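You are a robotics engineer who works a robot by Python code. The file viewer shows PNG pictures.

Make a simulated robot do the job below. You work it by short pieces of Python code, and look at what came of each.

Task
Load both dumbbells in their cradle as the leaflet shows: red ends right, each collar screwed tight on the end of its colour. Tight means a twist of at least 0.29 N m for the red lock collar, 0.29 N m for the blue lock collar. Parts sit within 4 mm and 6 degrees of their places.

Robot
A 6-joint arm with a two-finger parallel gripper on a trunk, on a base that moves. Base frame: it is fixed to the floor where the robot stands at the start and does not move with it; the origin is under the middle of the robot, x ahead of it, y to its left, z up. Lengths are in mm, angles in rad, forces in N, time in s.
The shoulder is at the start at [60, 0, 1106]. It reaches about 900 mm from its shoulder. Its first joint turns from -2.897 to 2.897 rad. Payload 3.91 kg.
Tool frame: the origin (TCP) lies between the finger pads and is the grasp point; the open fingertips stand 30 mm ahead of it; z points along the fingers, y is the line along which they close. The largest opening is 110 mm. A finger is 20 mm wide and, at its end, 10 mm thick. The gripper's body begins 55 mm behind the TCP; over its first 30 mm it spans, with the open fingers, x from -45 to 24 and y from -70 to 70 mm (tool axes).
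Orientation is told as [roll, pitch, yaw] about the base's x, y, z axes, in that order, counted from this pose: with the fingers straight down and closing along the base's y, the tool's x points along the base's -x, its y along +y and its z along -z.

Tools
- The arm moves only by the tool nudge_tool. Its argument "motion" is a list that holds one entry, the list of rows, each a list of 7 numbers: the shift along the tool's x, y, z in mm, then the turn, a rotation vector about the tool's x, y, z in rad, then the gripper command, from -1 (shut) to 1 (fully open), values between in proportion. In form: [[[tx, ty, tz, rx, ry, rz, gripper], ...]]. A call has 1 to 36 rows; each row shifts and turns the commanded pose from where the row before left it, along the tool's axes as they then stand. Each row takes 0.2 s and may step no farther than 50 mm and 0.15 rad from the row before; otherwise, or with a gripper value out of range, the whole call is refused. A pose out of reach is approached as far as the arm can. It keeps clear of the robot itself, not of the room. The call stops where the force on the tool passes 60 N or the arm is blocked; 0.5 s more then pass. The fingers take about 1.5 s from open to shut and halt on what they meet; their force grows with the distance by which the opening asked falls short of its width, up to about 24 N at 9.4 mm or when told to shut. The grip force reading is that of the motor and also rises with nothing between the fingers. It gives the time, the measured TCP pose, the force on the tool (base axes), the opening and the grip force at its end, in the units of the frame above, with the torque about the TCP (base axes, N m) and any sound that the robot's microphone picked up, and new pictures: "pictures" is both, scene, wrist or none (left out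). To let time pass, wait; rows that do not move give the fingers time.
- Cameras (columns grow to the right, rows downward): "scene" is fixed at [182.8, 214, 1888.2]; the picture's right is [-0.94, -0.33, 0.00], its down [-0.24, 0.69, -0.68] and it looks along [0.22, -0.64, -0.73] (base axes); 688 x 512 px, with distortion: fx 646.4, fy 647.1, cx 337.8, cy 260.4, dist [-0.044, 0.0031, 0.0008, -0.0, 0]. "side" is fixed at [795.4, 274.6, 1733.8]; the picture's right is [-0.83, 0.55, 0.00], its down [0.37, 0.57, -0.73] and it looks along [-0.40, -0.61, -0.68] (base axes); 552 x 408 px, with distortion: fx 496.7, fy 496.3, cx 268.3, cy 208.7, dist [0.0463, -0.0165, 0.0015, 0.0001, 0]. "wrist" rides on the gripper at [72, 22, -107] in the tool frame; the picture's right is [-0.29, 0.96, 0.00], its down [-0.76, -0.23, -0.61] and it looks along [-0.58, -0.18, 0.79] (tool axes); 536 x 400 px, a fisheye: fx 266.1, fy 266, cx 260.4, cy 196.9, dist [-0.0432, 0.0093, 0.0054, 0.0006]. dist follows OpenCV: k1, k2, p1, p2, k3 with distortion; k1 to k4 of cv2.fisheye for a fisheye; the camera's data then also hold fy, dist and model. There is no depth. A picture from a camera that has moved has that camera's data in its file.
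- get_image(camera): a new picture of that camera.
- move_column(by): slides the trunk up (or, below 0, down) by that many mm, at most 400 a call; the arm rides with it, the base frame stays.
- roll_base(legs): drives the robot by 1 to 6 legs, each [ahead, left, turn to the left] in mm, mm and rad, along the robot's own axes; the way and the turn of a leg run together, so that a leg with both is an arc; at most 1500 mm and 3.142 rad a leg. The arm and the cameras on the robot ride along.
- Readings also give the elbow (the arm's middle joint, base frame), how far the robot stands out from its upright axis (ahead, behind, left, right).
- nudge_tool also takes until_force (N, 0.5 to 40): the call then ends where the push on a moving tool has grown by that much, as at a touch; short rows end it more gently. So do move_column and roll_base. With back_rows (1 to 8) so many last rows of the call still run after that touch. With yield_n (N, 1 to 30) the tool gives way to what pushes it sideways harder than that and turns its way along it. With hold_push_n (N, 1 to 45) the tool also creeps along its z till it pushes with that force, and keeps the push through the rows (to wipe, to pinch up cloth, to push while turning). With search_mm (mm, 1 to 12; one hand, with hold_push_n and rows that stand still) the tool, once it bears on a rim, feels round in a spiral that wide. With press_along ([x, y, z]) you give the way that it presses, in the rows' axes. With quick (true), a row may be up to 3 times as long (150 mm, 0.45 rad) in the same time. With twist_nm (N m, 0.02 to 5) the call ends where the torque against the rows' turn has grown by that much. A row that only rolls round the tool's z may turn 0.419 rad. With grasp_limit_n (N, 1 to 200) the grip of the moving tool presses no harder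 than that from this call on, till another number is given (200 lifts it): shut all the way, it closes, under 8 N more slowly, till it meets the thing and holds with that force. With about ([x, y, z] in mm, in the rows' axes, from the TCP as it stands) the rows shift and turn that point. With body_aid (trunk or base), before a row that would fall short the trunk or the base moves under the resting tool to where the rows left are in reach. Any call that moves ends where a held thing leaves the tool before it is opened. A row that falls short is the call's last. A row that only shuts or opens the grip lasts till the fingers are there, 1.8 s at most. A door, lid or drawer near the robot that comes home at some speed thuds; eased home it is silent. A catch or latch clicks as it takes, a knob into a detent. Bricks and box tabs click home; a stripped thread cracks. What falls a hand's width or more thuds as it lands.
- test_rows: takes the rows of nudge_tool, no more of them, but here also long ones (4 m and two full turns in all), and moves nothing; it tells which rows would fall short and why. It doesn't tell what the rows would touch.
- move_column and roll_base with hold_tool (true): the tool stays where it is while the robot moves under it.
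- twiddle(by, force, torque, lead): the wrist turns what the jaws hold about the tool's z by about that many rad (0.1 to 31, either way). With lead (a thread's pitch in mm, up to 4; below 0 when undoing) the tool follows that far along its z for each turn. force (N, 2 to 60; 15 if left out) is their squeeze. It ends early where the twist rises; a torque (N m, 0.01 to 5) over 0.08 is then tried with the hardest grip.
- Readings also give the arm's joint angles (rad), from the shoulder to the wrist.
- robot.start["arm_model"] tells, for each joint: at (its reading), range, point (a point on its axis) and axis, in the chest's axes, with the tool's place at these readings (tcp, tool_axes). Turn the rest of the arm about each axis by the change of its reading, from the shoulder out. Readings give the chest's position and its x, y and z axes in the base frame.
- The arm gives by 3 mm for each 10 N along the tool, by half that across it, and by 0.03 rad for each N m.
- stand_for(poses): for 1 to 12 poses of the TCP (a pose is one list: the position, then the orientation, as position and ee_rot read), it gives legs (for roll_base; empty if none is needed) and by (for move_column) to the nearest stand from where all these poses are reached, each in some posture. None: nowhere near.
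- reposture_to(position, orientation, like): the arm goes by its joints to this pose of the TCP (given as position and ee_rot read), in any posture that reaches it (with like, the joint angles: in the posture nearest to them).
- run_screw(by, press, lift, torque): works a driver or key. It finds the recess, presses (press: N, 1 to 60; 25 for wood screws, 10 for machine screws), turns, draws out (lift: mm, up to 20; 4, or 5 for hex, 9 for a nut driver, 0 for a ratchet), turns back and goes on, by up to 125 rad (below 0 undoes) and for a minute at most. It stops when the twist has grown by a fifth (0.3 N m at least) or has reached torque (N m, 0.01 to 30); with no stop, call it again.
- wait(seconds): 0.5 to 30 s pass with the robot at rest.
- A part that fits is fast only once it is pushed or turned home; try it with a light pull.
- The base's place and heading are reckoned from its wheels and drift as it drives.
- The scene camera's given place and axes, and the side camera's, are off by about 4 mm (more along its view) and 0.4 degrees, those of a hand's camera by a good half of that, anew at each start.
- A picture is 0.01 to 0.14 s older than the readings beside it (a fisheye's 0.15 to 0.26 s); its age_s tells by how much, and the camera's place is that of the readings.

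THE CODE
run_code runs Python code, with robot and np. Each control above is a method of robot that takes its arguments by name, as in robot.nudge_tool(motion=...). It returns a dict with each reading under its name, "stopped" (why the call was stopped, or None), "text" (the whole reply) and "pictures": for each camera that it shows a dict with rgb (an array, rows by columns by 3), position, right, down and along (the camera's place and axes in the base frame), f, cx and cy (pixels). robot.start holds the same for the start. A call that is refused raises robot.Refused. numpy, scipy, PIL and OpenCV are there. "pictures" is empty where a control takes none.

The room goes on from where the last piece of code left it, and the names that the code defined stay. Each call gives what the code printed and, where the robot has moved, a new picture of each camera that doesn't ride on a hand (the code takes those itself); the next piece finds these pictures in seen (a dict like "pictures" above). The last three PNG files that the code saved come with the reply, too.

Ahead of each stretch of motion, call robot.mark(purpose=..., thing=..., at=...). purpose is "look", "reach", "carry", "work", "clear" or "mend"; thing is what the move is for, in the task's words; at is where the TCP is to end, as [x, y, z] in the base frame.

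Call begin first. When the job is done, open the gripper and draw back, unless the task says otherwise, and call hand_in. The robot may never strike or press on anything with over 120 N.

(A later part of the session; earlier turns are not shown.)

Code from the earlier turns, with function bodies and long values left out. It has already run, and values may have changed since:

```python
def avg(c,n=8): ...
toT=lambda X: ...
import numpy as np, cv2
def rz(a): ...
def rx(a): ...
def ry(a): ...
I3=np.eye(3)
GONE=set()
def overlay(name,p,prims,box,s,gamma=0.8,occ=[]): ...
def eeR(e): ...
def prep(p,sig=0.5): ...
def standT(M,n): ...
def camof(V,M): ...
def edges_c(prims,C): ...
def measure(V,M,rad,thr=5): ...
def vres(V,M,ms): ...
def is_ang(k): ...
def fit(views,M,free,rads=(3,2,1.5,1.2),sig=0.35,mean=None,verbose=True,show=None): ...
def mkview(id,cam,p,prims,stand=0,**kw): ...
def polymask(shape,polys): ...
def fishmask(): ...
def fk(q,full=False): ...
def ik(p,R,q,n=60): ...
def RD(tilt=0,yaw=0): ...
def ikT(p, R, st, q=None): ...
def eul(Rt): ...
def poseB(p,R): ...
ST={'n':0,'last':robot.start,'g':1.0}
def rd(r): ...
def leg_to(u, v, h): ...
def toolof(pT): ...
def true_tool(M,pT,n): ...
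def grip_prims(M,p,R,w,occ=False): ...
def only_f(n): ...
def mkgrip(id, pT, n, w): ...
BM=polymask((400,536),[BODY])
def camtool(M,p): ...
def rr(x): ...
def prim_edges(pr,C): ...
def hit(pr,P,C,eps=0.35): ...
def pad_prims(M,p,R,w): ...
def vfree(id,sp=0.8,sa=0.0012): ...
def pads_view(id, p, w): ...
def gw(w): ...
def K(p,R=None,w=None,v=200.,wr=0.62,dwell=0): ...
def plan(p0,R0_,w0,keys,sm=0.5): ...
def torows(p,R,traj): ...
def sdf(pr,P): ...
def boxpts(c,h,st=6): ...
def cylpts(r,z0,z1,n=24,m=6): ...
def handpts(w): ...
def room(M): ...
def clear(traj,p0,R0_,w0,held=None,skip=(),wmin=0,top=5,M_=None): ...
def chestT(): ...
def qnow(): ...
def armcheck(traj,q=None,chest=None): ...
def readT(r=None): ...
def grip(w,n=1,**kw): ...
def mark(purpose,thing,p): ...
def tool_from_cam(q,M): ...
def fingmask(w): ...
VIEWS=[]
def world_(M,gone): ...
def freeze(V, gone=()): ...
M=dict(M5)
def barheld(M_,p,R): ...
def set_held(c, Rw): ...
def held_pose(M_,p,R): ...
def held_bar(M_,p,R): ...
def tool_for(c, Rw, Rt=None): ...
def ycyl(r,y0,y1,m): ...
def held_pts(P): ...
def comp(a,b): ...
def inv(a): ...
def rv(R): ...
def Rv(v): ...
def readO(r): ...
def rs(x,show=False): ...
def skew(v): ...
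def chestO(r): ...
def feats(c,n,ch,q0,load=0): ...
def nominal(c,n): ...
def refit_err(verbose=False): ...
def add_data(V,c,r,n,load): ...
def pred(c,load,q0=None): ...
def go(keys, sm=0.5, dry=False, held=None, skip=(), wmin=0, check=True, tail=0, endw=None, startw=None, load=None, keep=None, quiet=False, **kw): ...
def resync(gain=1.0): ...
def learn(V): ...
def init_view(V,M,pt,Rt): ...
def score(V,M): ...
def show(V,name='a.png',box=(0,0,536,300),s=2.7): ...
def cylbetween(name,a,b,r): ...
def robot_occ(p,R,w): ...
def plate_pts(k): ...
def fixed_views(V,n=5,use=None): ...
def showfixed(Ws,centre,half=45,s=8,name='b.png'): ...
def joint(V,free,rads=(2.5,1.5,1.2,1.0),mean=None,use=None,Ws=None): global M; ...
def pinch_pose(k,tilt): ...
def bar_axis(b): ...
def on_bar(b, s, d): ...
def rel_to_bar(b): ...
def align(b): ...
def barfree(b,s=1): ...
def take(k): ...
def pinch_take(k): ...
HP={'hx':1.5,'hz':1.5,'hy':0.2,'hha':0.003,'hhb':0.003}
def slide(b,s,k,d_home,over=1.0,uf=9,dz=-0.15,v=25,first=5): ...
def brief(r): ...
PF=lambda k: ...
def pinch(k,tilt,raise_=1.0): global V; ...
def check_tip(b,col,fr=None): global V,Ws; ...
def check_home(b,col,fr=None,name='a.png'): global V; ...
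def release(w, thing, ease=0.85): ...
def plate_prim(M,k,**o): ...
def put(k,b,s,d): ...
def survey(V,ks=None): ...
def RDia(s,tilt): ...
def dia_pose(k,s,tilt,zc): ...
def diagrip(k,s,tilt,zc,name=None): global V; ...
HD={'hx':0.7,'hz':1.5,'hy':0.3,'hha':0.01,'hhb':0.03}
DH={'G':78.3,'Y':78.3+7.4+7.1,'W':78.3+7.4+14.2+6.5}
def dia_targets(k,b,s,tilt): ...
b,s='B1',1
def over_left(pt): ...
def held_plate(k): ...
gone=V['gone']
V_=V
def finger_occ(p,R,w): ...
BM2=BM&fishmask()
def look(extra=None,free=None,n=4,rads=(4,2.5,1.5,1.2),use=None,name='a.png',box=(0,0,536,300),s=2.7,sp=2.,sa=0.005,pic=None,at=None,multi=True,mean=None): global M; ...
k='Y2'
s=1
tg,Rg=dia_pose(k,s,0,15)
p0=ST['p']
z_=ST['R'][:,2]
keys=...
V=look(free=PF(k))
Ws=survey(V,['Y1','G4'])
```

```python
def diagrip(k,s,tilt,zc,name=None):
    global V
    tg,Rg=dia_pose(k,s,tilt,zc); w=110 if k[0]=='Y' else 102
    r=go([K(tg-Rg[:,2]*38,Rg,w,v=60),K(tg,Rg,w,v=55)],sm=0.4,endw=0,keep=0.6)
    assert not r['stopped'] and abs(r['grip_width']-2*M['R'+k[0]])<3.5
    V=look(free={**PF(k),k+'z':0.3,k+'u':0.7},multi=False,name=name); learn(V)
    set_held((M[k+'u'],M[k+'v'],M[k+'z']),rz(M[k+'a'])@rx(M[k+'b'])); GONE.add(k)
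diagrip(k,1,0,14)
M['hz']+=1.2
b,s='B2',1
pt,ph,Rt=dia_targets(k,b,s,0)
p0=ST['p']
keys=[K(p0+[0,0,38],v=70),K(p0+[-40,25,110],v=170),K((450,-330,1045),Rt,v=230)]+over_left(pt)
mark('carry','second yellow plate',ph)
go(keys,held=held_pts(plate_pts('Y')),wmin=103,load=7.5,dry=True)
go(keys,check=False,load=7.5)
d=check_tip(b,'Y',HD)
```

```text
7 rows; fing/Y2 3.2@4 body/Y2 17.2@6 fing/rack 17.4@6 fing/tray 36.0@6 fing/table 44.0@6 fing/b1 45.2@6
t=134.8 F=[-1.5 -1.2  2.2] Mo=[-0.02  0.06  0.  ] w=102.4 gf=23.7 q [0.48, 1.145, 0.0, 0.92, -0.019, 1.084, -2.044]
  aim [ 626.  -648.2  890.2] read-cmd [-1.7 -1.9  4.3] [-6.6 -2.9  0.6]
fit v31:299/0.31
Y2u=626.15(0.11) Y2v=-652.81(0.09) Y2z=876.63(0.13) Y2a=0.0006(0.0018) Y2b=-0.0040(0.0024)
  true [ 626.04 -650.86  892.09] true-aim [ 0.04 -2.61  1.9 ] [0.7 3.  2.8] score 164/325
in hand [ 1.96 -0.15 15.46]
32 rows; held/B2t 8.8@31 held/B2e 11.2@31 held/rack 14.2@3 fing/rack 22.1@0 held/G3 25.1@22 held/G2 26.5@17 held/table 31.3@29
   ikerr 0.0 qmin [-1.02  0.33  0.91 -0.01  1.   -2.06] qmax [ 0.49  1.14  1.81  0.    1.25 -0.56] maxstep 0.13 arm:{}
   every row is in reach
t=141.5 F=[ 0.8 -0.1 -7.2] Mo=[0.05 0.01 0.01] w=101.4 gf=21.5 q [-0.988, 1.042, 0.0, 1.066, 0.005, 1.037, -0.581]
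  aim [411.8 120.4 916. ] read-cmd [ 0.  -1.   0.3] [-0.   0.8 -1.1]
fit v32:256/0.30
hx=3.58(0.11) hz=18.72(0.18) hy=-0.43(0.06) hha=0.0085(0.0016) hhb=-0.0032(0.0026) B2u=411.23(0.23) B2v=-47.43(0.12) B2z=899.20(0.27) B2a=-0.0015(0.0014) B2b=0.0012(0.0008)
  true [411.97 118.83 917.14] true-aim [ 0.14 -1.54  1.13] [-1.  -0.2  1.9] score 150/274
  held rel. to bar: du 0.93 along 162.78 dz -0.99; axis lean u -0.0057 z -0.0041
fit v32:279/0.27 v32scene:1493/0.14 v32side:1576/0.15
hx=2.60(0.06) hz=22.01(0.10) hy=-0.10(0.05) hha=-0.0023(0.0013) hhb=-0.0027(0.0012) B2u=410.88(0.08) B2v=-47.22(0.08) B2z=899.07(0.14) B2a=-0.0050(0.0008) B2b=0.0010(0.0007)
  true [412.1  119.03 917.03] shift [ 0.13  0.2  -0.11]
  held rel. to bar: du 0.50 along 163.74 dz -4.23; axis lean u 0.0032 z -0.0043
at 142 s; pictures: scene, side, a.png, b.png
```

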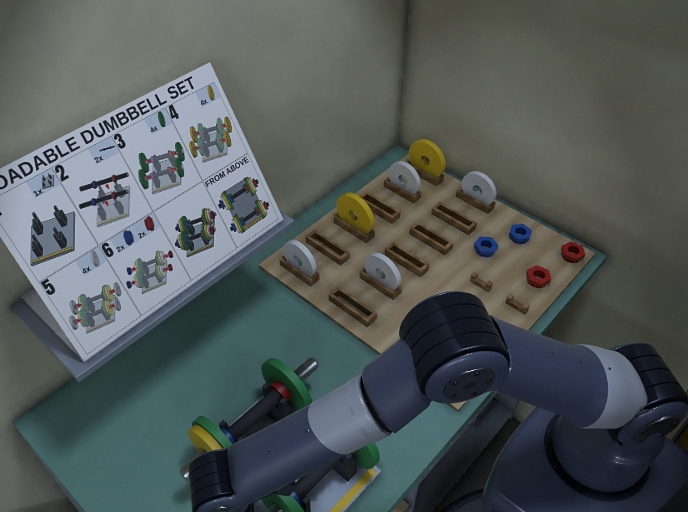

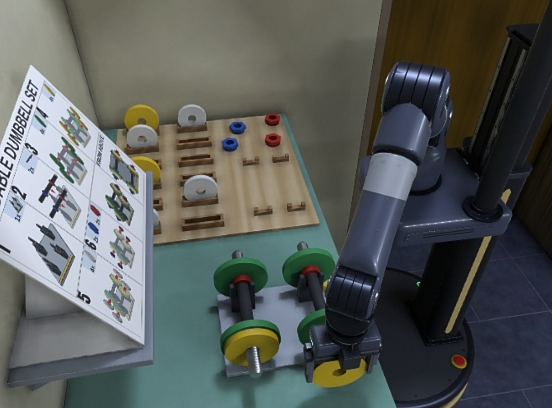

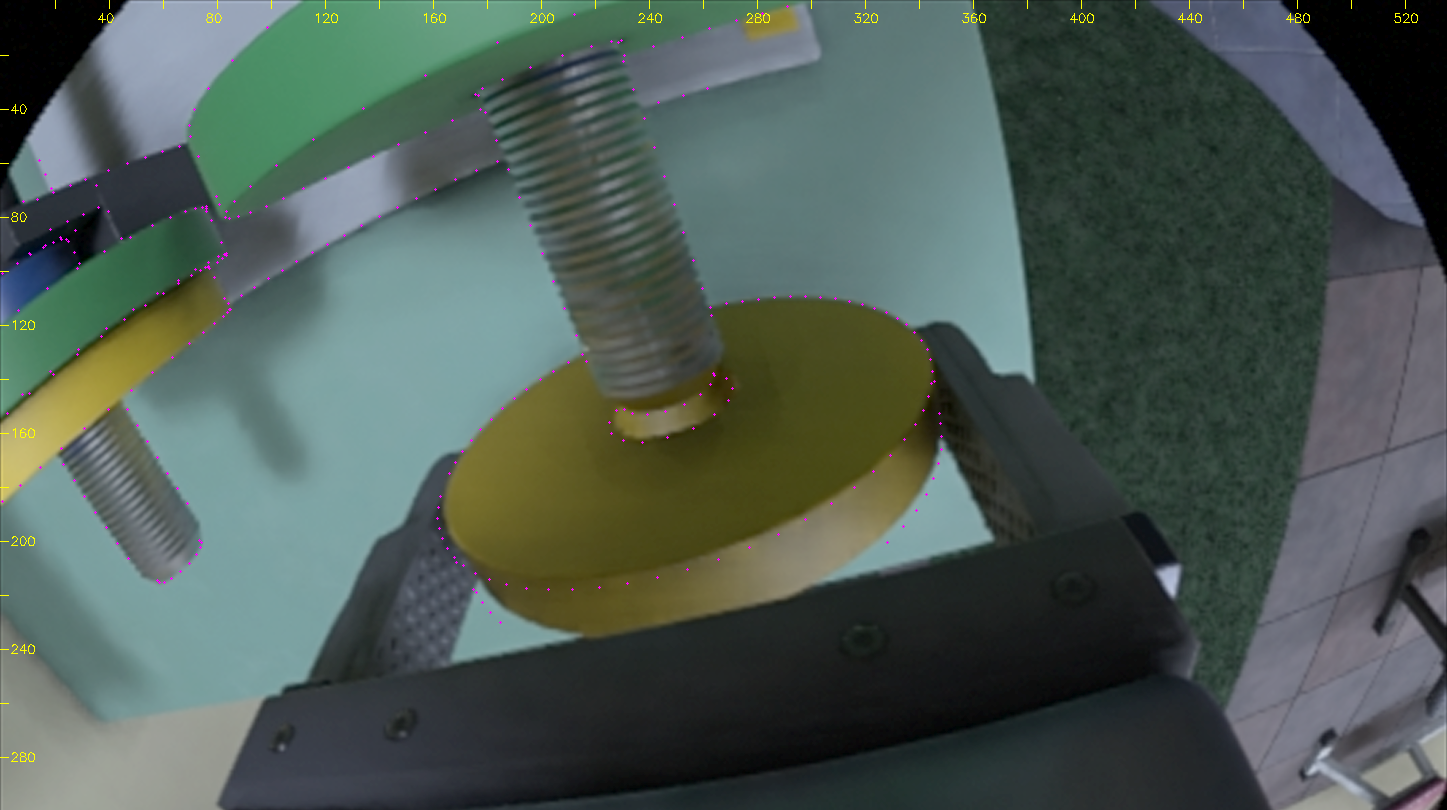

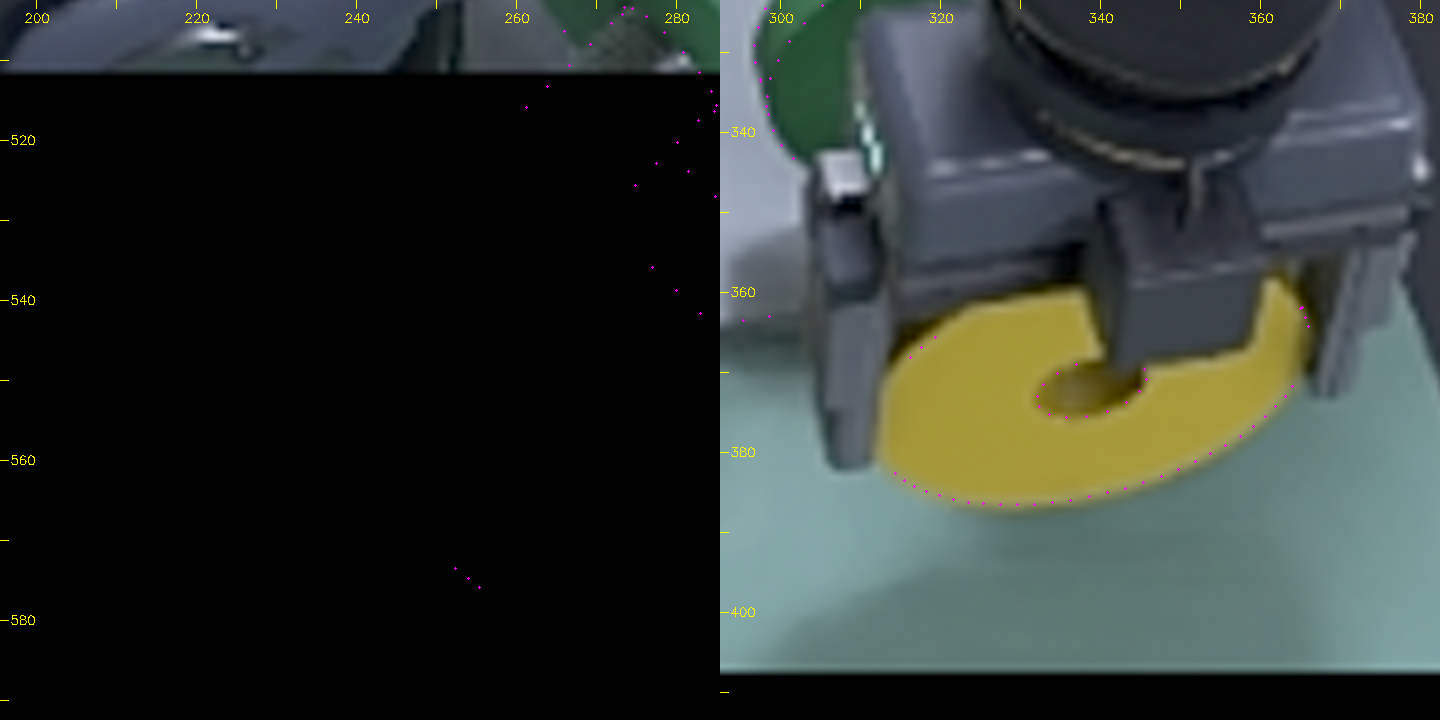

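```python
hz0=M['hz']
V=look(extra=held_plate('Y'),free={**HD,**barfree(b)},sp=1,multi=False,n=2); d=rel_to_bar(b)
print('creep',M['hz']-hz0)
if abs(M['hz']-hz0)<0.8:
    M['hz']=(M['hz']+hz0)/2
    r=slide(b,s,'Y',DH['Y'],over=4.0,uf=8,dz=0.2,first=1.5)
    d=check_home(b,'Y',HD,name='b.png')
```

```text
fit v33:285/0.27
hx=2.71(0.07) hz=21.78(0.13) hy=-0.03(0.06) hha=-0.0022(0.0013) hhb=-0.0024(0.0013) B2u=411.22(0.23) B2v=-47.42(0.12) B2z=899.16(0.26) B2a=-0.0016(0.0014) B2b=0.0009(0.0008)
  true [411.93 118.84 917.06] true-aim [-0.16 -0.19  0.03] [ 0.8 -0.2  1.6] score 174/291
  held rel. to bar: du 0.50 along 163.65 dz -4.04; axis lean u 0.0049 z -0.0031
creep -0.23037352293584235
  held rel. to bar: du 0.50 along 163.65 dz -4.16; axis lean u 0.0049 z -0.0031
t=145.6 F=[-1.3  1.6 -5.6] Mo=[ 0.   -0.01 -0.04] w=101.4 gf=21.3 q [-0.913, 0.911, 0.0, 1.325, 0.009, 0.909, -0.665]
  >> stopped in row 17: the force on the tool changed by as much as was asked; the commanded pose now lies on the row's line, as far along as the tool got
  aim [411.3  46.8 921.4] read-cmd [ 0.  -0.   0.5] [-3.3  2.   1.8]
fit v34:393/0.24
hx=2.81(0.61) hz=22.19(0.31) hy=-0.02(0.13) hha=-0.0046(0.0076) hhb=0.0068(0.0131) B2u=410.78(0.08) B2v=-46.67(0.09) B2a=-0.0095(0.0010)
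  true [411.94  48.14 922.1 ] true-aim [0.62 1.38 0.74] [ 1.3  1.9 -5.3] score 231/397
  held rel. to bar: du 0.26 along 92.22 dz 0.64; axis lean u -0.0002 z 0.0105
at 146 s; pictures: scene, side, a.png, b.png
```

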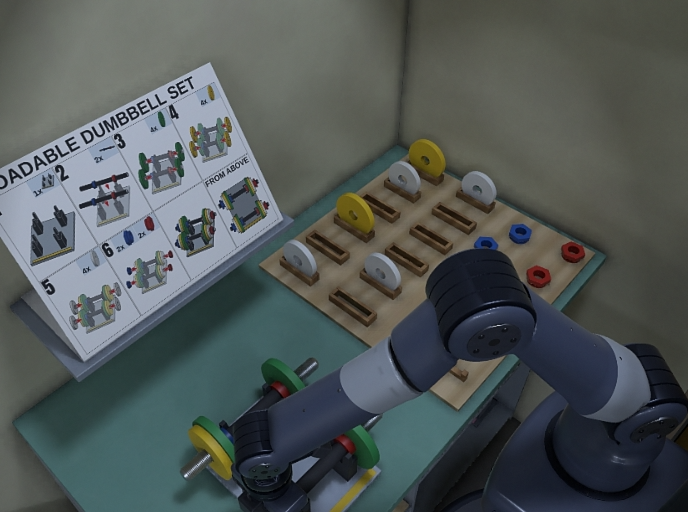

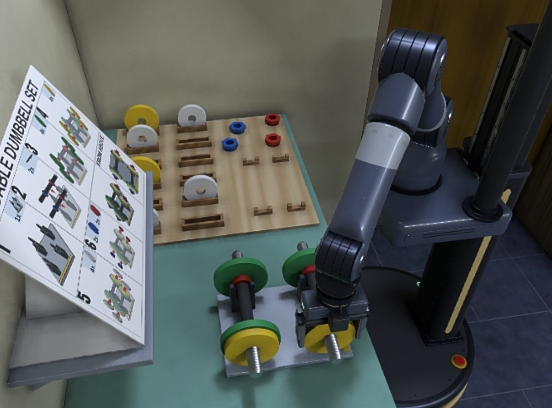

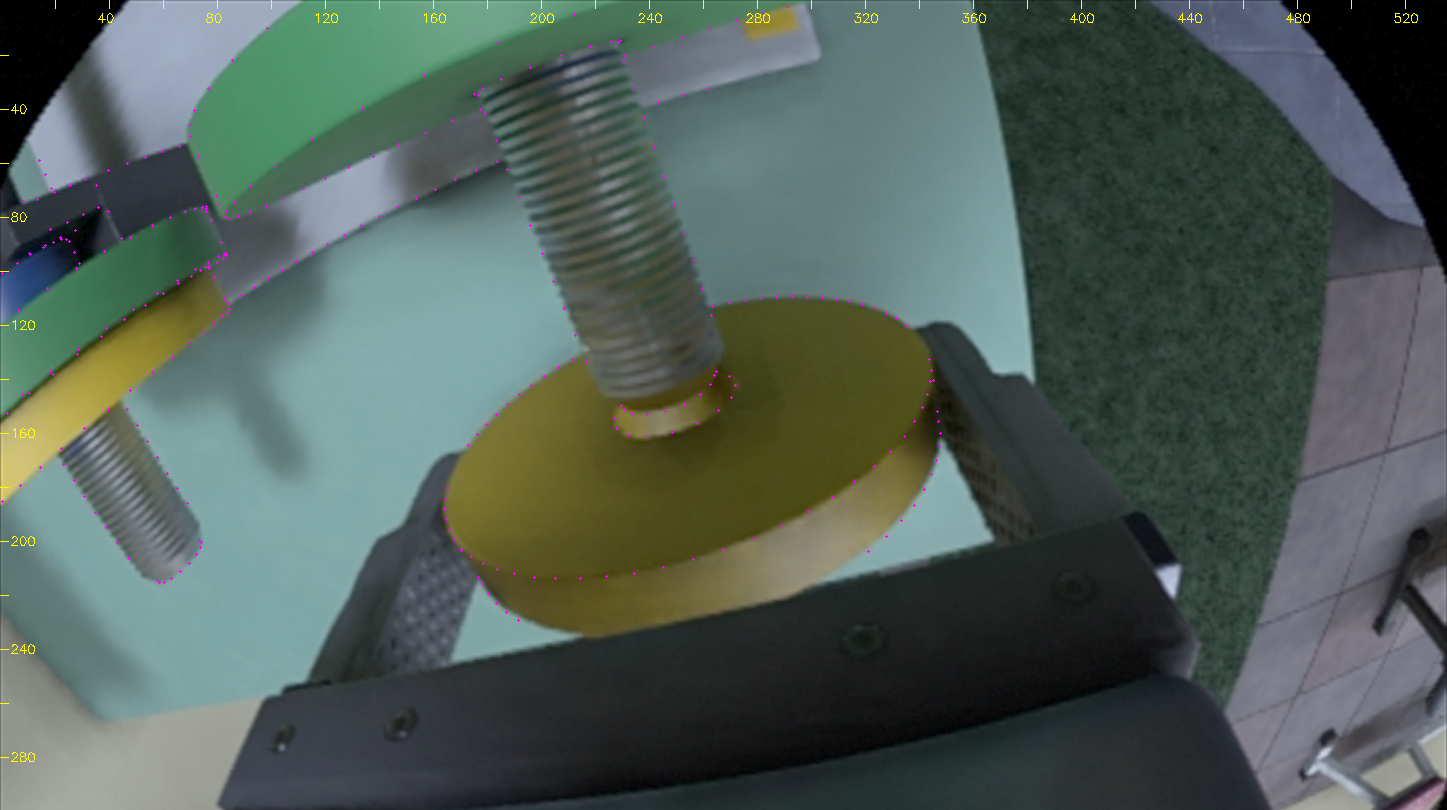

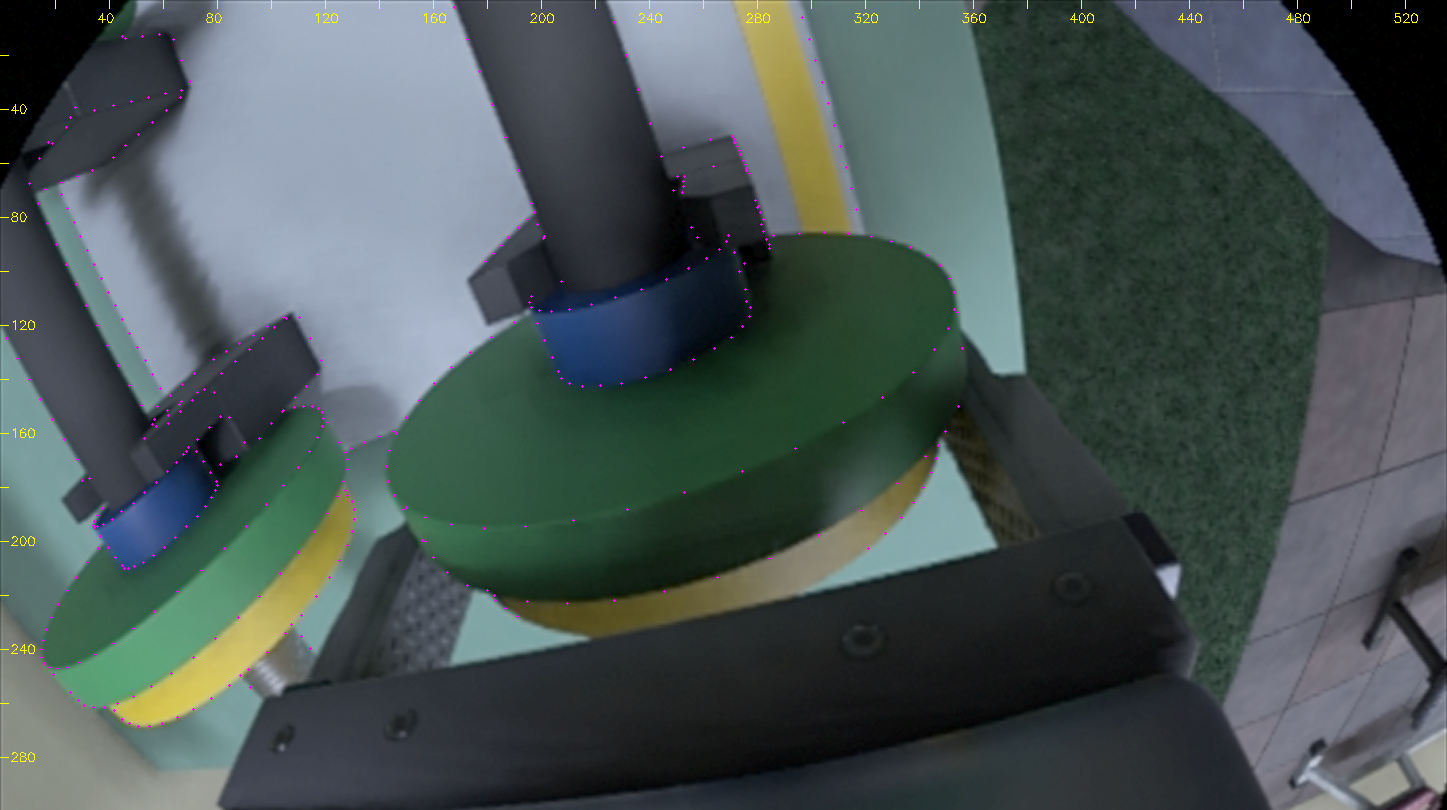

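```python
put('Y2',b,s,92.9); M['B2v']=-47.2; M['B2a']=-0.006
release(110,'second yellow plate')
p0=ST['p']; z_=ST['R'][:,2]
pe=np.array([450,20,1045.])
mark('clear','second yellow plate',pe)
go([K(p0-z_*22+[0,2.5,0],v=70),K(p0-z_*85+[0,4,0],v=170),K(pe,RD(0,np.pi/2-0.4),v=150)])
def roll(u,v,h,purpose,thing):
    global M
    leg=leg_to(u,v,h); print('leg',np.round(leg,3)); r0=ST['last']; x0,y0,h0=r0['robot x, y, heading']
    Rs,t=standT(M,ST['n']); b0=Rs@toT([x0,y0,0])+t
    mark(purpose,thing,ST['p']+[u-b0[0],v-b0[1],0])
    r=rd(robot.roll_base(legs=[leg])); brief(r); n0=ST['n']; n=n0+1
    pr0=readO(r0); ST['n']=n
    for k_ in 'uvaz': M['O%d%s'%(n,k_)]=M['O%d%s'%(n0,k_)]
    off=ST['p']-nominal(ST['c'],n0)[0]; ST['c']=readO(r); ST['p'],ST['R']=nominal(ST['c'],n); ST['p']=ST['p']+off
    print('odo',r['robot x, y, heading'],'base',(Rs@toT(r['robot x, y, heading'][:2]+[0])+t).round(1),'chest',chestT()[0].round(1),r['chest axes'][2]); return r
r=roll(55,-562,0,'reach','third yellow plate')
```

```text
t=146.6 F=[ 0.1  0.3 -0.8] Mo=[ 0.02 -0.02  0.01] w=110.0 gf=0.0 q [-0.915, 0.915, 0.0, 1.325, 0.007, 0.906, -0.665]
10 rows; fing/G3 -0.1@0 fing/Y2 2.6@0 body/G3 23.2@0 fing/G4 26.7@0 body/Y2 29.4@0 fing/Y1 32.9@0 fing/post 36.7@0
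t=148.9 F=[-0.5  0.1 -0.5] Mo=[-0.03  0.01 -0.05] w=110.0 gf=0.0 q [-0.826, 0.738, 0.0, 1.215, 0.003, 1.204, -0.347]
  aim [ 450.   20. 1045.] read-cmd [-1.3  2.4 -1.6] [-2.8  4.5 -0.7]
leg [ 9.01900e+00 -2.04101e+02  5.00000e-03]
t=150.6 F=[0.1 0.7 0.1] Mo=[0.01 0.01 0.01] w=110.0 gf=0.1 q [-0.801, 0.744, 0.0, 1.206, 0.014, 1.208, -0.379]
odo [-167.8, -529.2, -0.404] base [  50.  -560.8    0. ] chest [  34.3 -560.6 1107.8] [-0.0151, 0.0068, 0.9999]
at 151 s; pictures: scene, side
```

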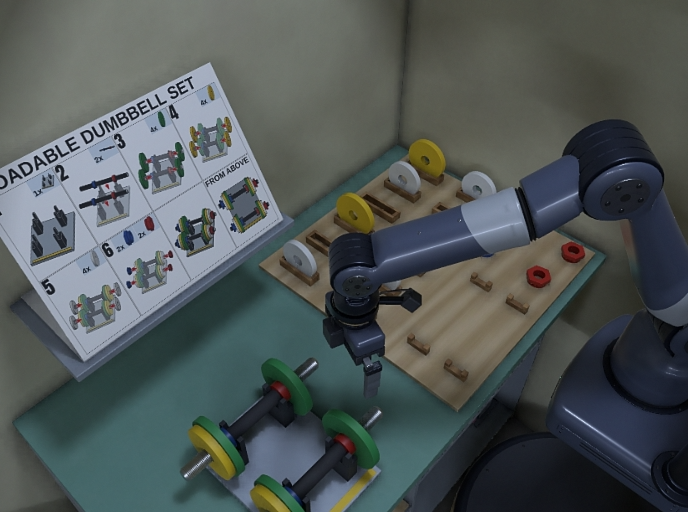

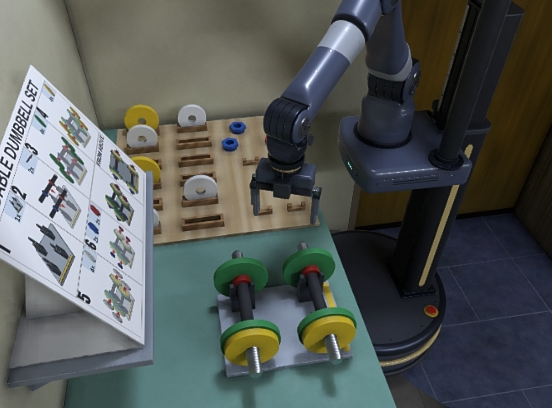

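```python
def relocate(name='a.png',extra=None,free=None):
    global V,M
    r=rd(robot.wait(seconds=0.5)); a=readO(r); c=ST['c']; ST['c']=((c[0]+a[0])/2,Rv(0.5*rv(a[1]@c[1].T))@c[1])
    V=look(rads=(9,5,2.5,1.5,1.2),sp=6,sa=0.01,name=name,extra=extra,free=free); learn(V); print('  pred-true',(pred(ST['c'],ST['load'])[0][0]-ST['p']).round(2))
relocate()
Ws=survey(V)
for k,s_,t_,zc in (('Y3',-1,7.5,13),('Y4',-1,13,14),('Y4',-1,15,15),('Y4',-1,17,16),('W4',-1,7.5,15),('W4',-1,10,16),('W2',-1,0,14)):
    p,R=dia_pose(k,s_,t_,zc); w=110 if k[0]=='Y' else 102
    print(k,t_,clear([(p,R,w)],p-R[:,2]*50,R,w,top=3),'\n   ',armcheck([(p,R,w),(p+[0,0,35],R,w),(p+[-30,0,125],R,w)],q=[0.3,1.2,0.6,0,1,1.2]))
```

```text
fit v35:562/0.16

  true [ 454.88 -183.18 1043.78] true-aim [-2.05 -2.57 -0.87] [2.1 1.7 0.9] score 403/577
  pred-true [ 0.09 -0.01  0.16]
fit v35:563/0.14 v35scene:1401/0.15 v35side:1592/0.16
B1u=562.10(0.05) B1v=-46.31(0.09) B1z=898.85(0.10) B1a=-0.0106(0.0006) B1b=0.0020(0.0010) B2u=410.89(0.05) B2v=-47.07(0.09) B2z=899.35(0.12) B2a=-0.0059(0.0006) B2b=0.0016(0.0010) cu=486.34(0.07) cv=-46.98(0.08) cyaw=0.0014(0.0009) G1d=78.45(0.11) G1a=-0.0054(0.0018) G1b=-0.0041(0.0019) G2d=78.29(0.11) G2a=-0.0021(0.0017) G2b=-0.0035(0.0018) G3d=78.04(0.24) G3a=0.0010(0.0034) G3b=-0.0033(0.0046) G4d=78.29(0.20) G4a=-0.0024(0.0025) G4b=-0.0012(0.0041) Y1d=93.01(0.11) Y1a=-0.0029(0.0023) Y1b=-0.0041(0.0022) Y2d=92.65(0.15) Y2a=0.0001(0.0033) Y2b=-0.0060(0.0029)
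  true [ 455.04 -183.03 1043.73] shift [ 0.16  0.15 -0.05]
Y3 7.5 fing/Y3 3.3@0 fing/rack 10.7@0 body/Y3 16.2@0 
    ikerr 0.0 qmin [0.01 1.08 0.54 0.   1.14 1.56] qmax [0.01 1.34 0.69 0.   1.26 1.56] maxstep 0.21 arm:{}
Y4 13 fing/Y4 3.2@0 fing/rack 5.8@0 body/wallR 13.7@0 
    ikerr 0.0 qmin [0.41 1.25 0.09 0.09 1.29 1.13] qmax [0.43 1.56 0.36 0.09 1.35 1.15] maxstep 0.27 arm:{'wallR': 15}
Y4 15 fing/Y4 3.2@0 fing/rack 4.8@0 body/wallR 13.7@0 
    ikerr 0.0 qmin [0.42 1.21 0.22 0.1  1.2  1.12] qmax [0.44 1.5  0.43 0.11 1.27 1.13] maxstep 0.24 arm:{'wallR': 15}
Y4 17 fing/Y4 3.2@0 fing/rack 4.0@0 body/wallR 13.7@0 
    ikerr 0.0 qmin [0.42 1.18 0.31 0.12 1.12 1.1 ] qmax [0.44 1.46 0.5  0.13 1.21 1.12] maxstep 0.23 arm:{'wallR': 15}
W4 7.5 fing/W4 6.0@0 fing/rack 6.9@0 fing/tray 22.4@0 
    ikerr 0.0 qmin [0.28 1.18 0.29 0.03 1.27 1.28] qmax [0.29 1.47 0.49 0.03 1.35 1.29] maxstep 0.24 arm:{}
W4 10 fing/rack 5.6@0 fing/W4 6.0@0 fing/tray 20.9@0 
    ikerr 0.0 qmin [0.28 1.15 0.39 0.05 1.17 1.27] qmax [0.3  1.42 0.57 0.05 1.27 1.28] maxstep 0.22 arm:{}
W2 0 fing/W2 6.0@0 fing/rack 10.7@0 body/wallR 13.8@0 
    ikerr 0.0 qmin [ 0.49  0.91  0.93 -0.01  1.06  1.07] qmax [ 0.51  1.17  1.01 -0.01  1.23  1.09] maxstep 0.20 arm:{'wallR': 15}
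at 151 s; pictures: scene, side, a.png
```

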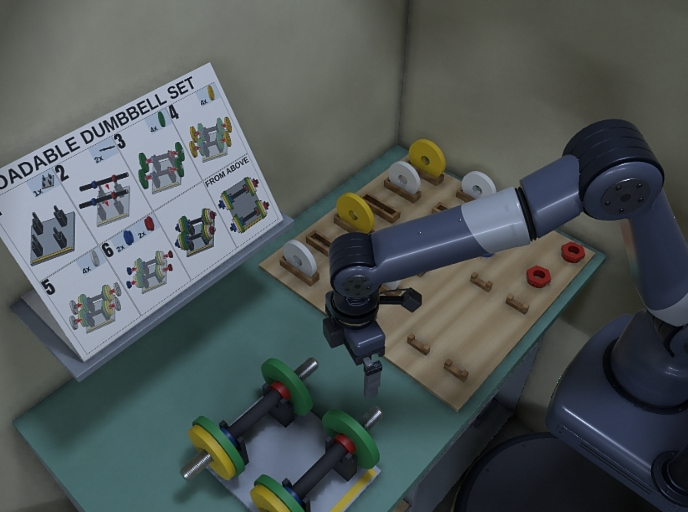

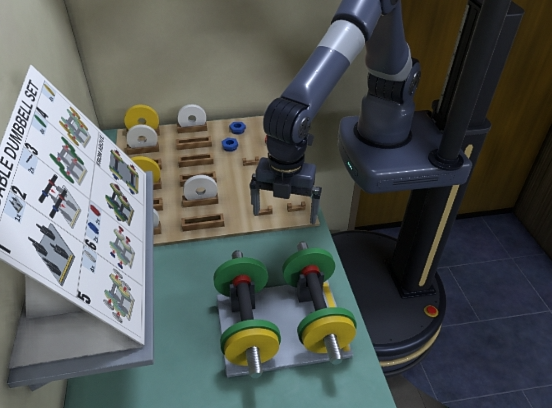

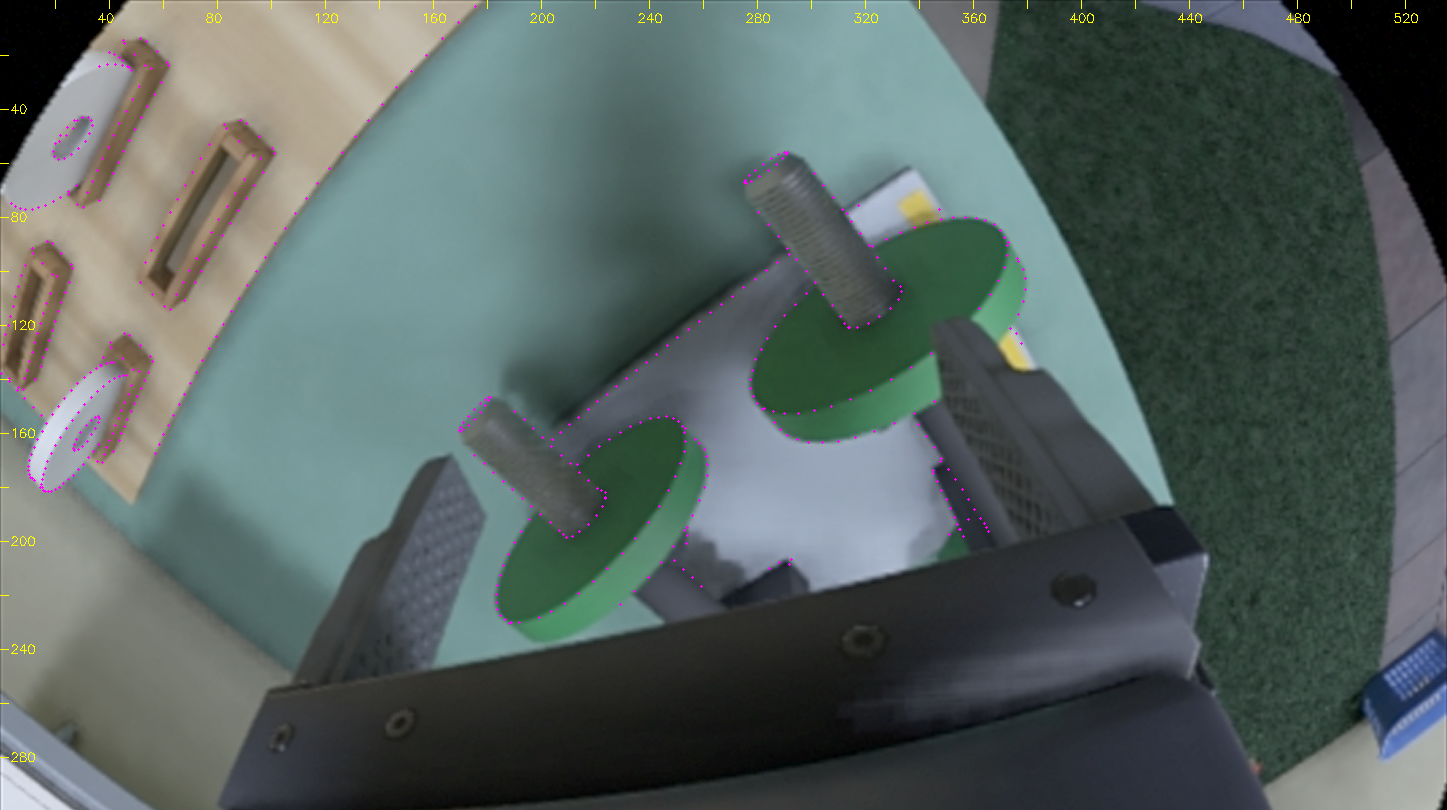

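```python
k='Y3'; s=-1; tg,Rg=dia_pose(k,s,7.5,13)
mark('reach','third yellow plate',tg)
keys=[K((590,-410,1025),RD(0.05,-0.25),v=200,wr=0.7),K(tg-Rg[:,2]*108,Rg,v=200,wr=0.7),K(tg-Rg[:,2]*55,v=100)]
go(keys,dry=True)
go(keys,check=False)
V=look(free=PF(k)); learn(V)
```

```text
25 rows; fing/Y3 15.1@24 fing/rack 65.4@24 body/Y3 71.2@24 fing/W1 71.3@15 body/wallB 100.2@24
   ikerr 0.0 qmin [-0.79  0.69  0.59 -0.02  1.09 -0.36] qmax [0.01 1.24 1.33 0.01 1.25 1.56] maxstep 0.11 arm:{}
   every row is in reach
t=157.3 F=[-0.5 -0.  -0.2] Mo=[-0.01 -0.    0.01] w=110.0 gf=0.0 q [0.007, 1.248, 0.0, 0.579, 0.003, 1.199, 1.564]
  aim [ 773.4 -565.4  944.1] read-cmd [-1.1  0.   0.3] [1.  0.4 5.7]
fit v36:374/0.31
Y3u=782.85(0.10) Y3v=-561.73(0.11) Y3z=876.80(0.23) Y3a=0.0026(0.0017) Y3b=0.0013(0.0022)
  true [ 775.88 -565.44  940.15] true-aim [ 2.47 -0.07 -3.95] [-2.8  3.5  2.2] score 219/384
at 157 s; pictures: scene, side, a.png
```

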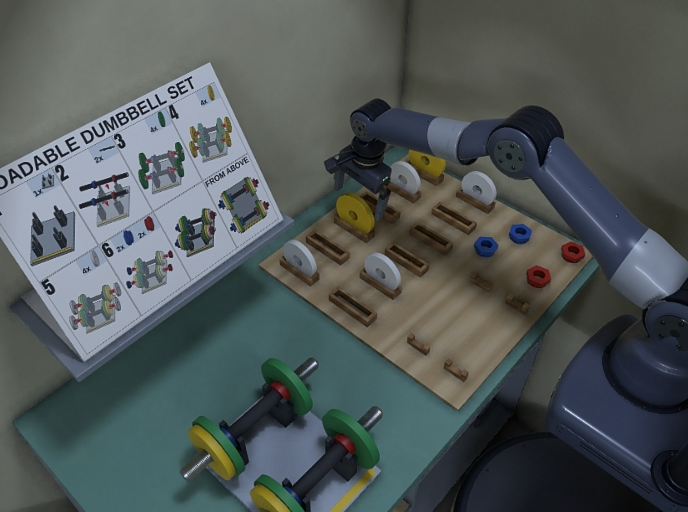

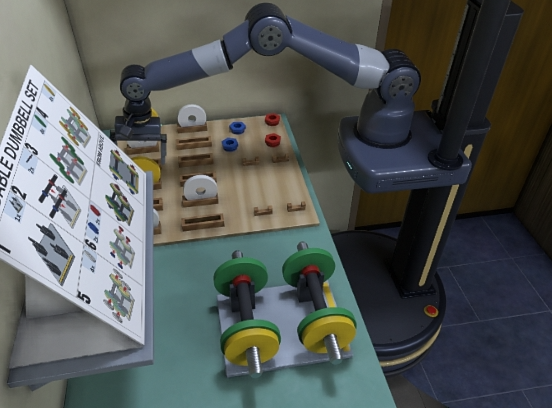

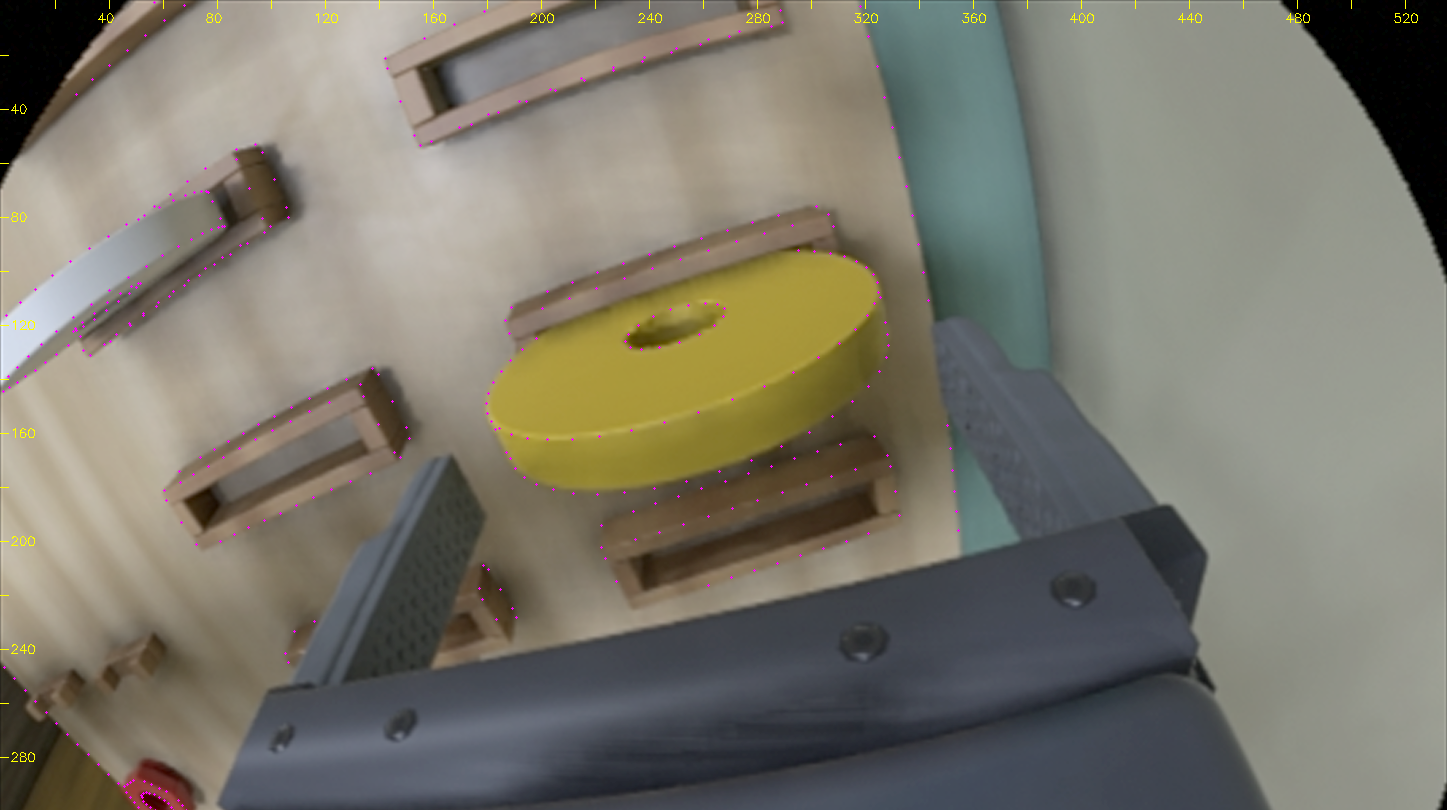

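```python
def minclear(txt,ignore=('rack','t ','tray')):
    toks=txt.split(); o=[(toks[i],float(toks[i+1].split('@')[0])) for i in range(0,len(toks),2)]
    return min([d for n,d in o]+[99])
def carry(keys,k,load,wmin,thing,ph,lim=7):
    tr=plan(ST['p'],ST['R'],ST['w'],keys); hp=held_pts(plate_pts(k[0]))
    txt=clear(tr[2:],*tr[1][:2],ST['w'],hp,(),wmin,top=12); print(txt); print(armcheck(tr))
    toks=txt.split(); bad=[(toks[i],toks[i+1]) for i in range(0,len(toks),2) if float(toks[i+1].split('@')[0])<lim]
    assert not bad,bad
    mark('carry',thing,ph); r=go(keys,check=False,load=load); assert not r['stopped']; return r
diagrip(k,s,7.5,12.5)
b,s='B1',-1
pt,ph,Rt=dia_targets(k,b,s,0)
p0=ST['p']
keys=[K(p0+[0,0,38],v=70),K(p0+[-50,12,115],v=160),K((610,-420,1005),Rt,v=220),K(pt+[5,-75,25],v=200),K(pt+[0,-25,0],v=130),K(pt,v=50)]
carry(keys,k,7.3,103,'third yellow plate',ph)
HD['hz']=3
def check_tip(b,col,fr=None,rads=(7,4,2.5,1.5,1.2)):
    global V,Ws
    V=look(extra=held_plate(col),free={**(fr or HP),**barfree(b)},sp=3,rads=rads,name=None); rel_to_bar(b)
    Ws=joint(V,{**(fr or HP),**barfree(b)}); d=rel_to_bar(b); show(V); showfixed(Ws,held_pose(M,ST['p'],ST['R'])[0]); learn(V); return d
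d=check_tip(b,'Y',HD)
```

```text
7 rows; fing/Y3 3.2@5 fing/rack 10.1@6 body/Y3 15.7@6 fing/tray 26.7@6 fing/table 34.7@6 body/wallB 92.4@6
t=159.9 F=[0.7 0.3 1.1] Mo=[ 0.   -0.05 -0.01] w=103.3 gf=24.1 q [0.009, 1.337, 0.0, 0.557, 0.005, 1.124, 1.567]
  aim [ 781.2 -565.7  889.2] read-cmd [ 0.6 -1.6  0.1] [-0.8 -6.6 -0.3]
fit v37:253/0.22
Y3u=782.94(0.11) Y3v=-562.01(0.11) Y3z=876.60(0.15) Y3a=-0.0020(0.0015) Y3b=-0.0022(0.0024)
  true [ 781.44 -567.13  887.76] true-aim [ 0.22 -1.41 -1.43] [ 0.8 -4.8 -4.5] score 168/267
in hand [ 5.12 -0.04 11.27]
held/B1t 8.8@18 held/B1e 11.2@18 fing/rack 25.7@0 held/W1 29.1@7 held/table 30.5@16 fing/B1e 41.2@18 fing/B1t 43.0@18 fing/tray 43.1@0 body/G1 50.6@17 fing/table 51.1@0 body/B1e 54.0@18 fing/W1 55.8@6
ikerr 0.0 qmin [-0.63  0.83  0.56 -0.01  1.    1.56] qmax [0.01 1.34 1.24 0.01 1.17 2.21] maxstep 0.10 arm:{}
t=164.6 F=[ 0.9 -0.1 -8.2] Mo=[-0.07 -0.01 -0.01] w=101.2 gf=23.8 q [-0.628, 1.061, 0.0, 1.056, 0.016, 1.031, 2.21]
  aim [ 560.3 -217.2  909.8] read-cmd [ 0.5 -0.2 -1. ] [-0.9  1.6  3.6]
fit v38:399/0.23
hx=5.97(0.06) hz=14.87(0.11) hy=0.20(0.05) hha=-0.0049(0.0011) hhb=0.0028(0.0012) B1u=561.59(0.22) B1v=-46.42(0.08) B1z=898.58(0.17) B1a=-0.0080(0.0012) B1b=0.0034(0.0008)
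  true [ 559.71 -217.46  911.18] true-aim [-0.6  -0.3   1.42] [ 1.5  0.1 -2.6] score 262/409
  held rel. to bar: du -0.27 along -164.99 dz -1.68; axis lean u 0.0105 z 0.0023
fit v38:397/0.26 v38scene:1320/0.14 v38side:1507/0.17
hx=5.72(0.06) hz=15.49(0.12) hy=-0.02(0.05) hha=-0.0036(0.0012) hhb=0.0073(0.0012) B1u=562.11(0.05) B1v=-46.42(0.04) B1z=898.61(0.08) B1a=-0.0107(0.0005) B1b=0.0030(0.0005)
  true [ 559.79 -217.44  911.24] shift [0.08 0.02 0.06]
  held rel. to bar: du -0.49 along -165.22 dz -2.32; axis lean u 0.0072 z 0.0072
at 165 s; pictures: scene, side, a.png, b.png
```

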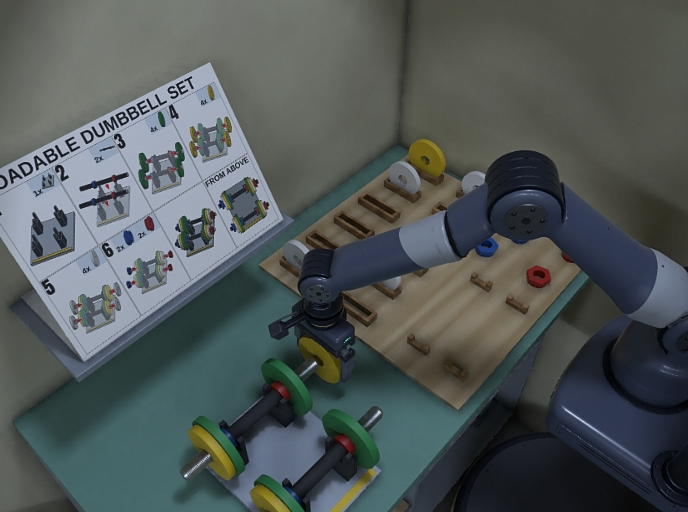

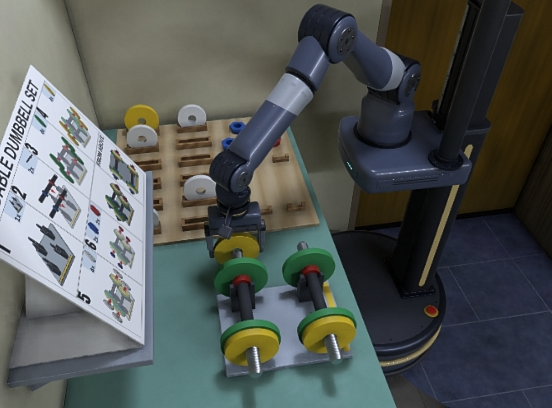

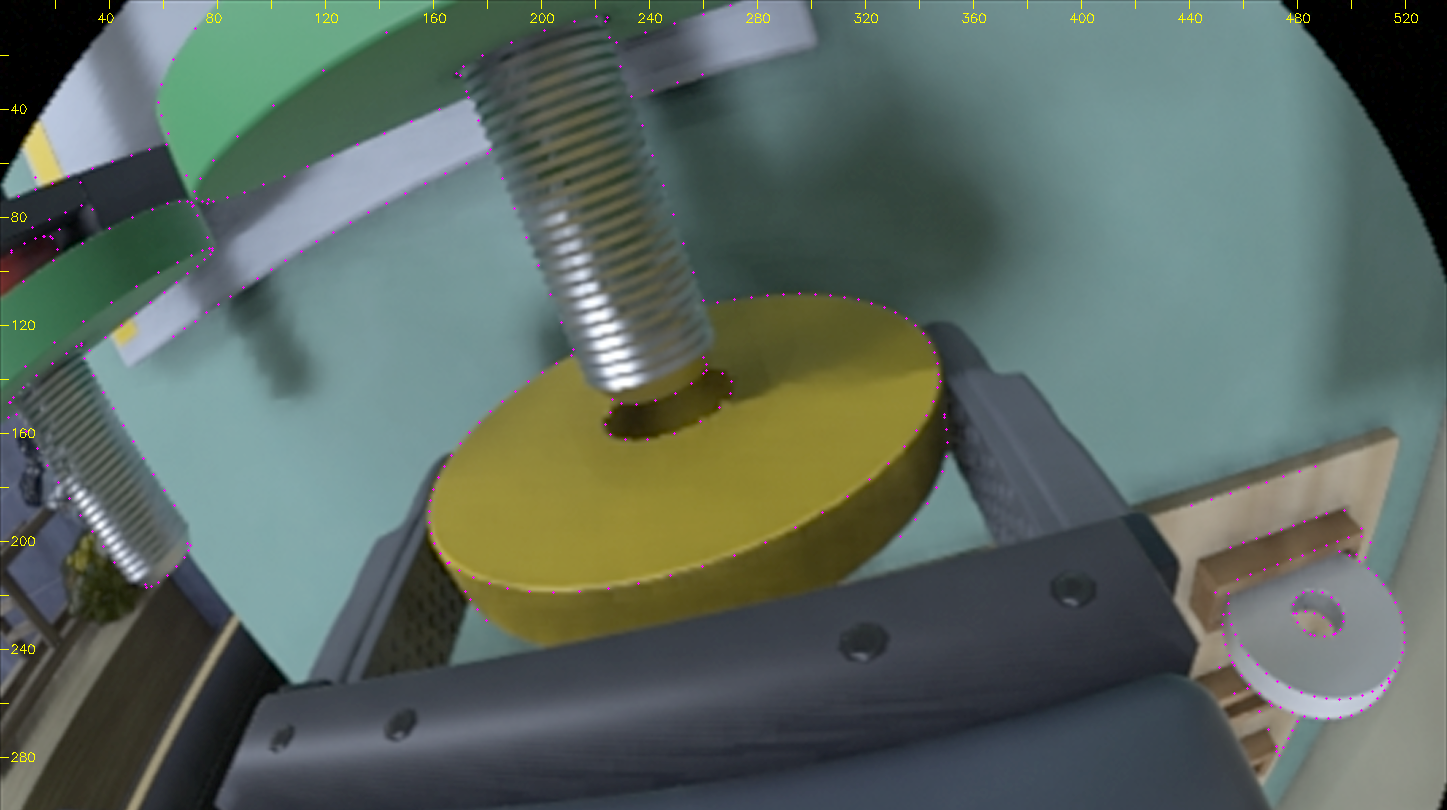

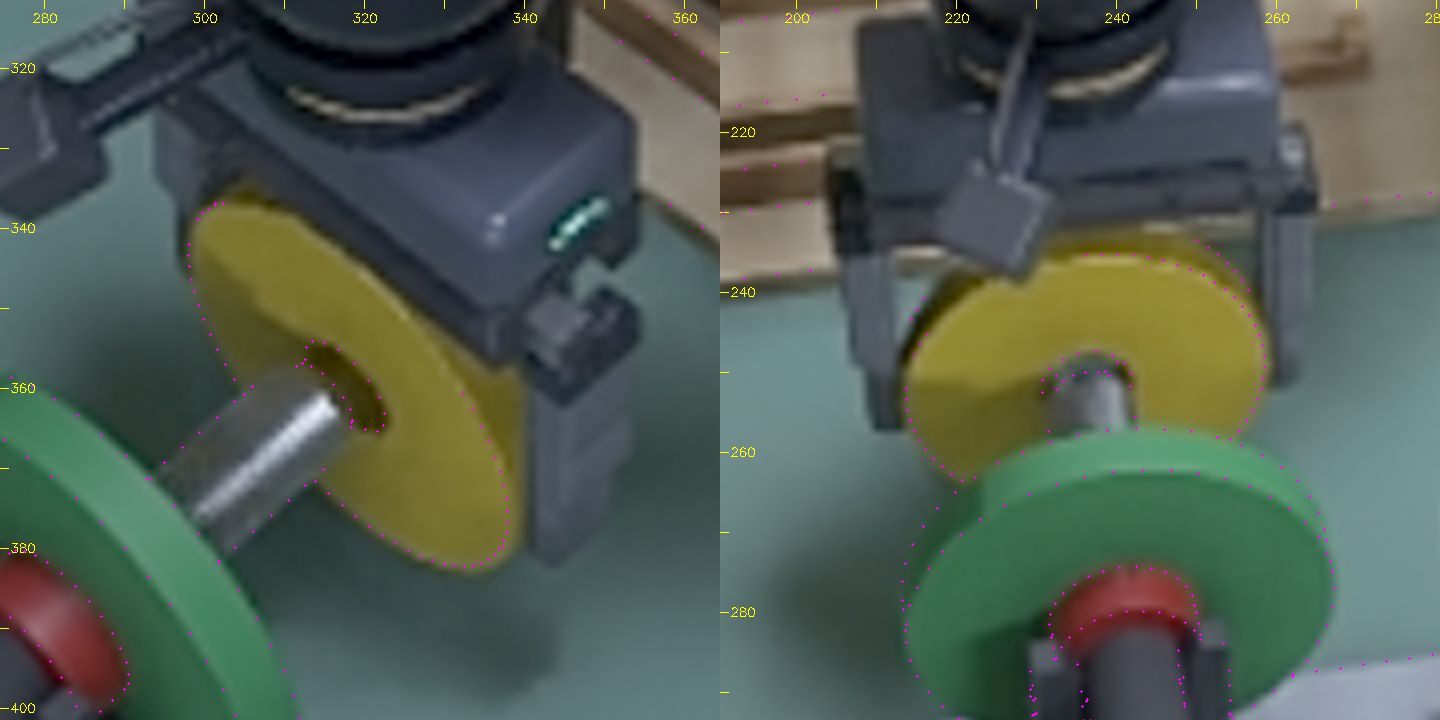

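```python
r=slide(b,s,'Y',DH['Y'],over=4.0,uf=8,dz=0.2,first=2.5)
HH={'hx':0.3,'hz':0.5,'hy':0.1}
d=check_home(b,'Y',HH)
```

```text
held rel. to bar: du -0.49 along -165.22 dz -2.32; axis lean u 0.0072 z 0.0072
t=168.7 F=[-0.7 -0.6 -1.7] Mo=[ 0.01 -0.02  0.02] w=101.2 gf=23.8 q [-0.723, 1.173, 0.0, 0.806, 0.014, 1.168, 2.295]
  >> stopped in row 17: the force on the tool changed by as much as was asked; the commanded pose now lies on the row's line, as far along as the tool got
  aim [ 561.1 -145.9  914. ] read-cmd [-1.1 -0.   1.6] [ 5.3 -2.3  4.6]
fit v39:426/0.32
hx=5.98(0.23) hz=16.00(0.19) hy=-0.02(0.07) B1u=562.15(0.09) B1v=-46.06(0.07) B1a=-0.0078(0.0009)
  true [ 560.81 -145.03  914.61] true-aim [-0.27  0.84  0.61] [0.4 1.6 2.9] score 247/440
  held rel. to bar: du -0.62 along -93.01 dz 0.28; axis lean u -0.0000 z 0.0004
at 169 s; pictures: scene, side, a.png
```

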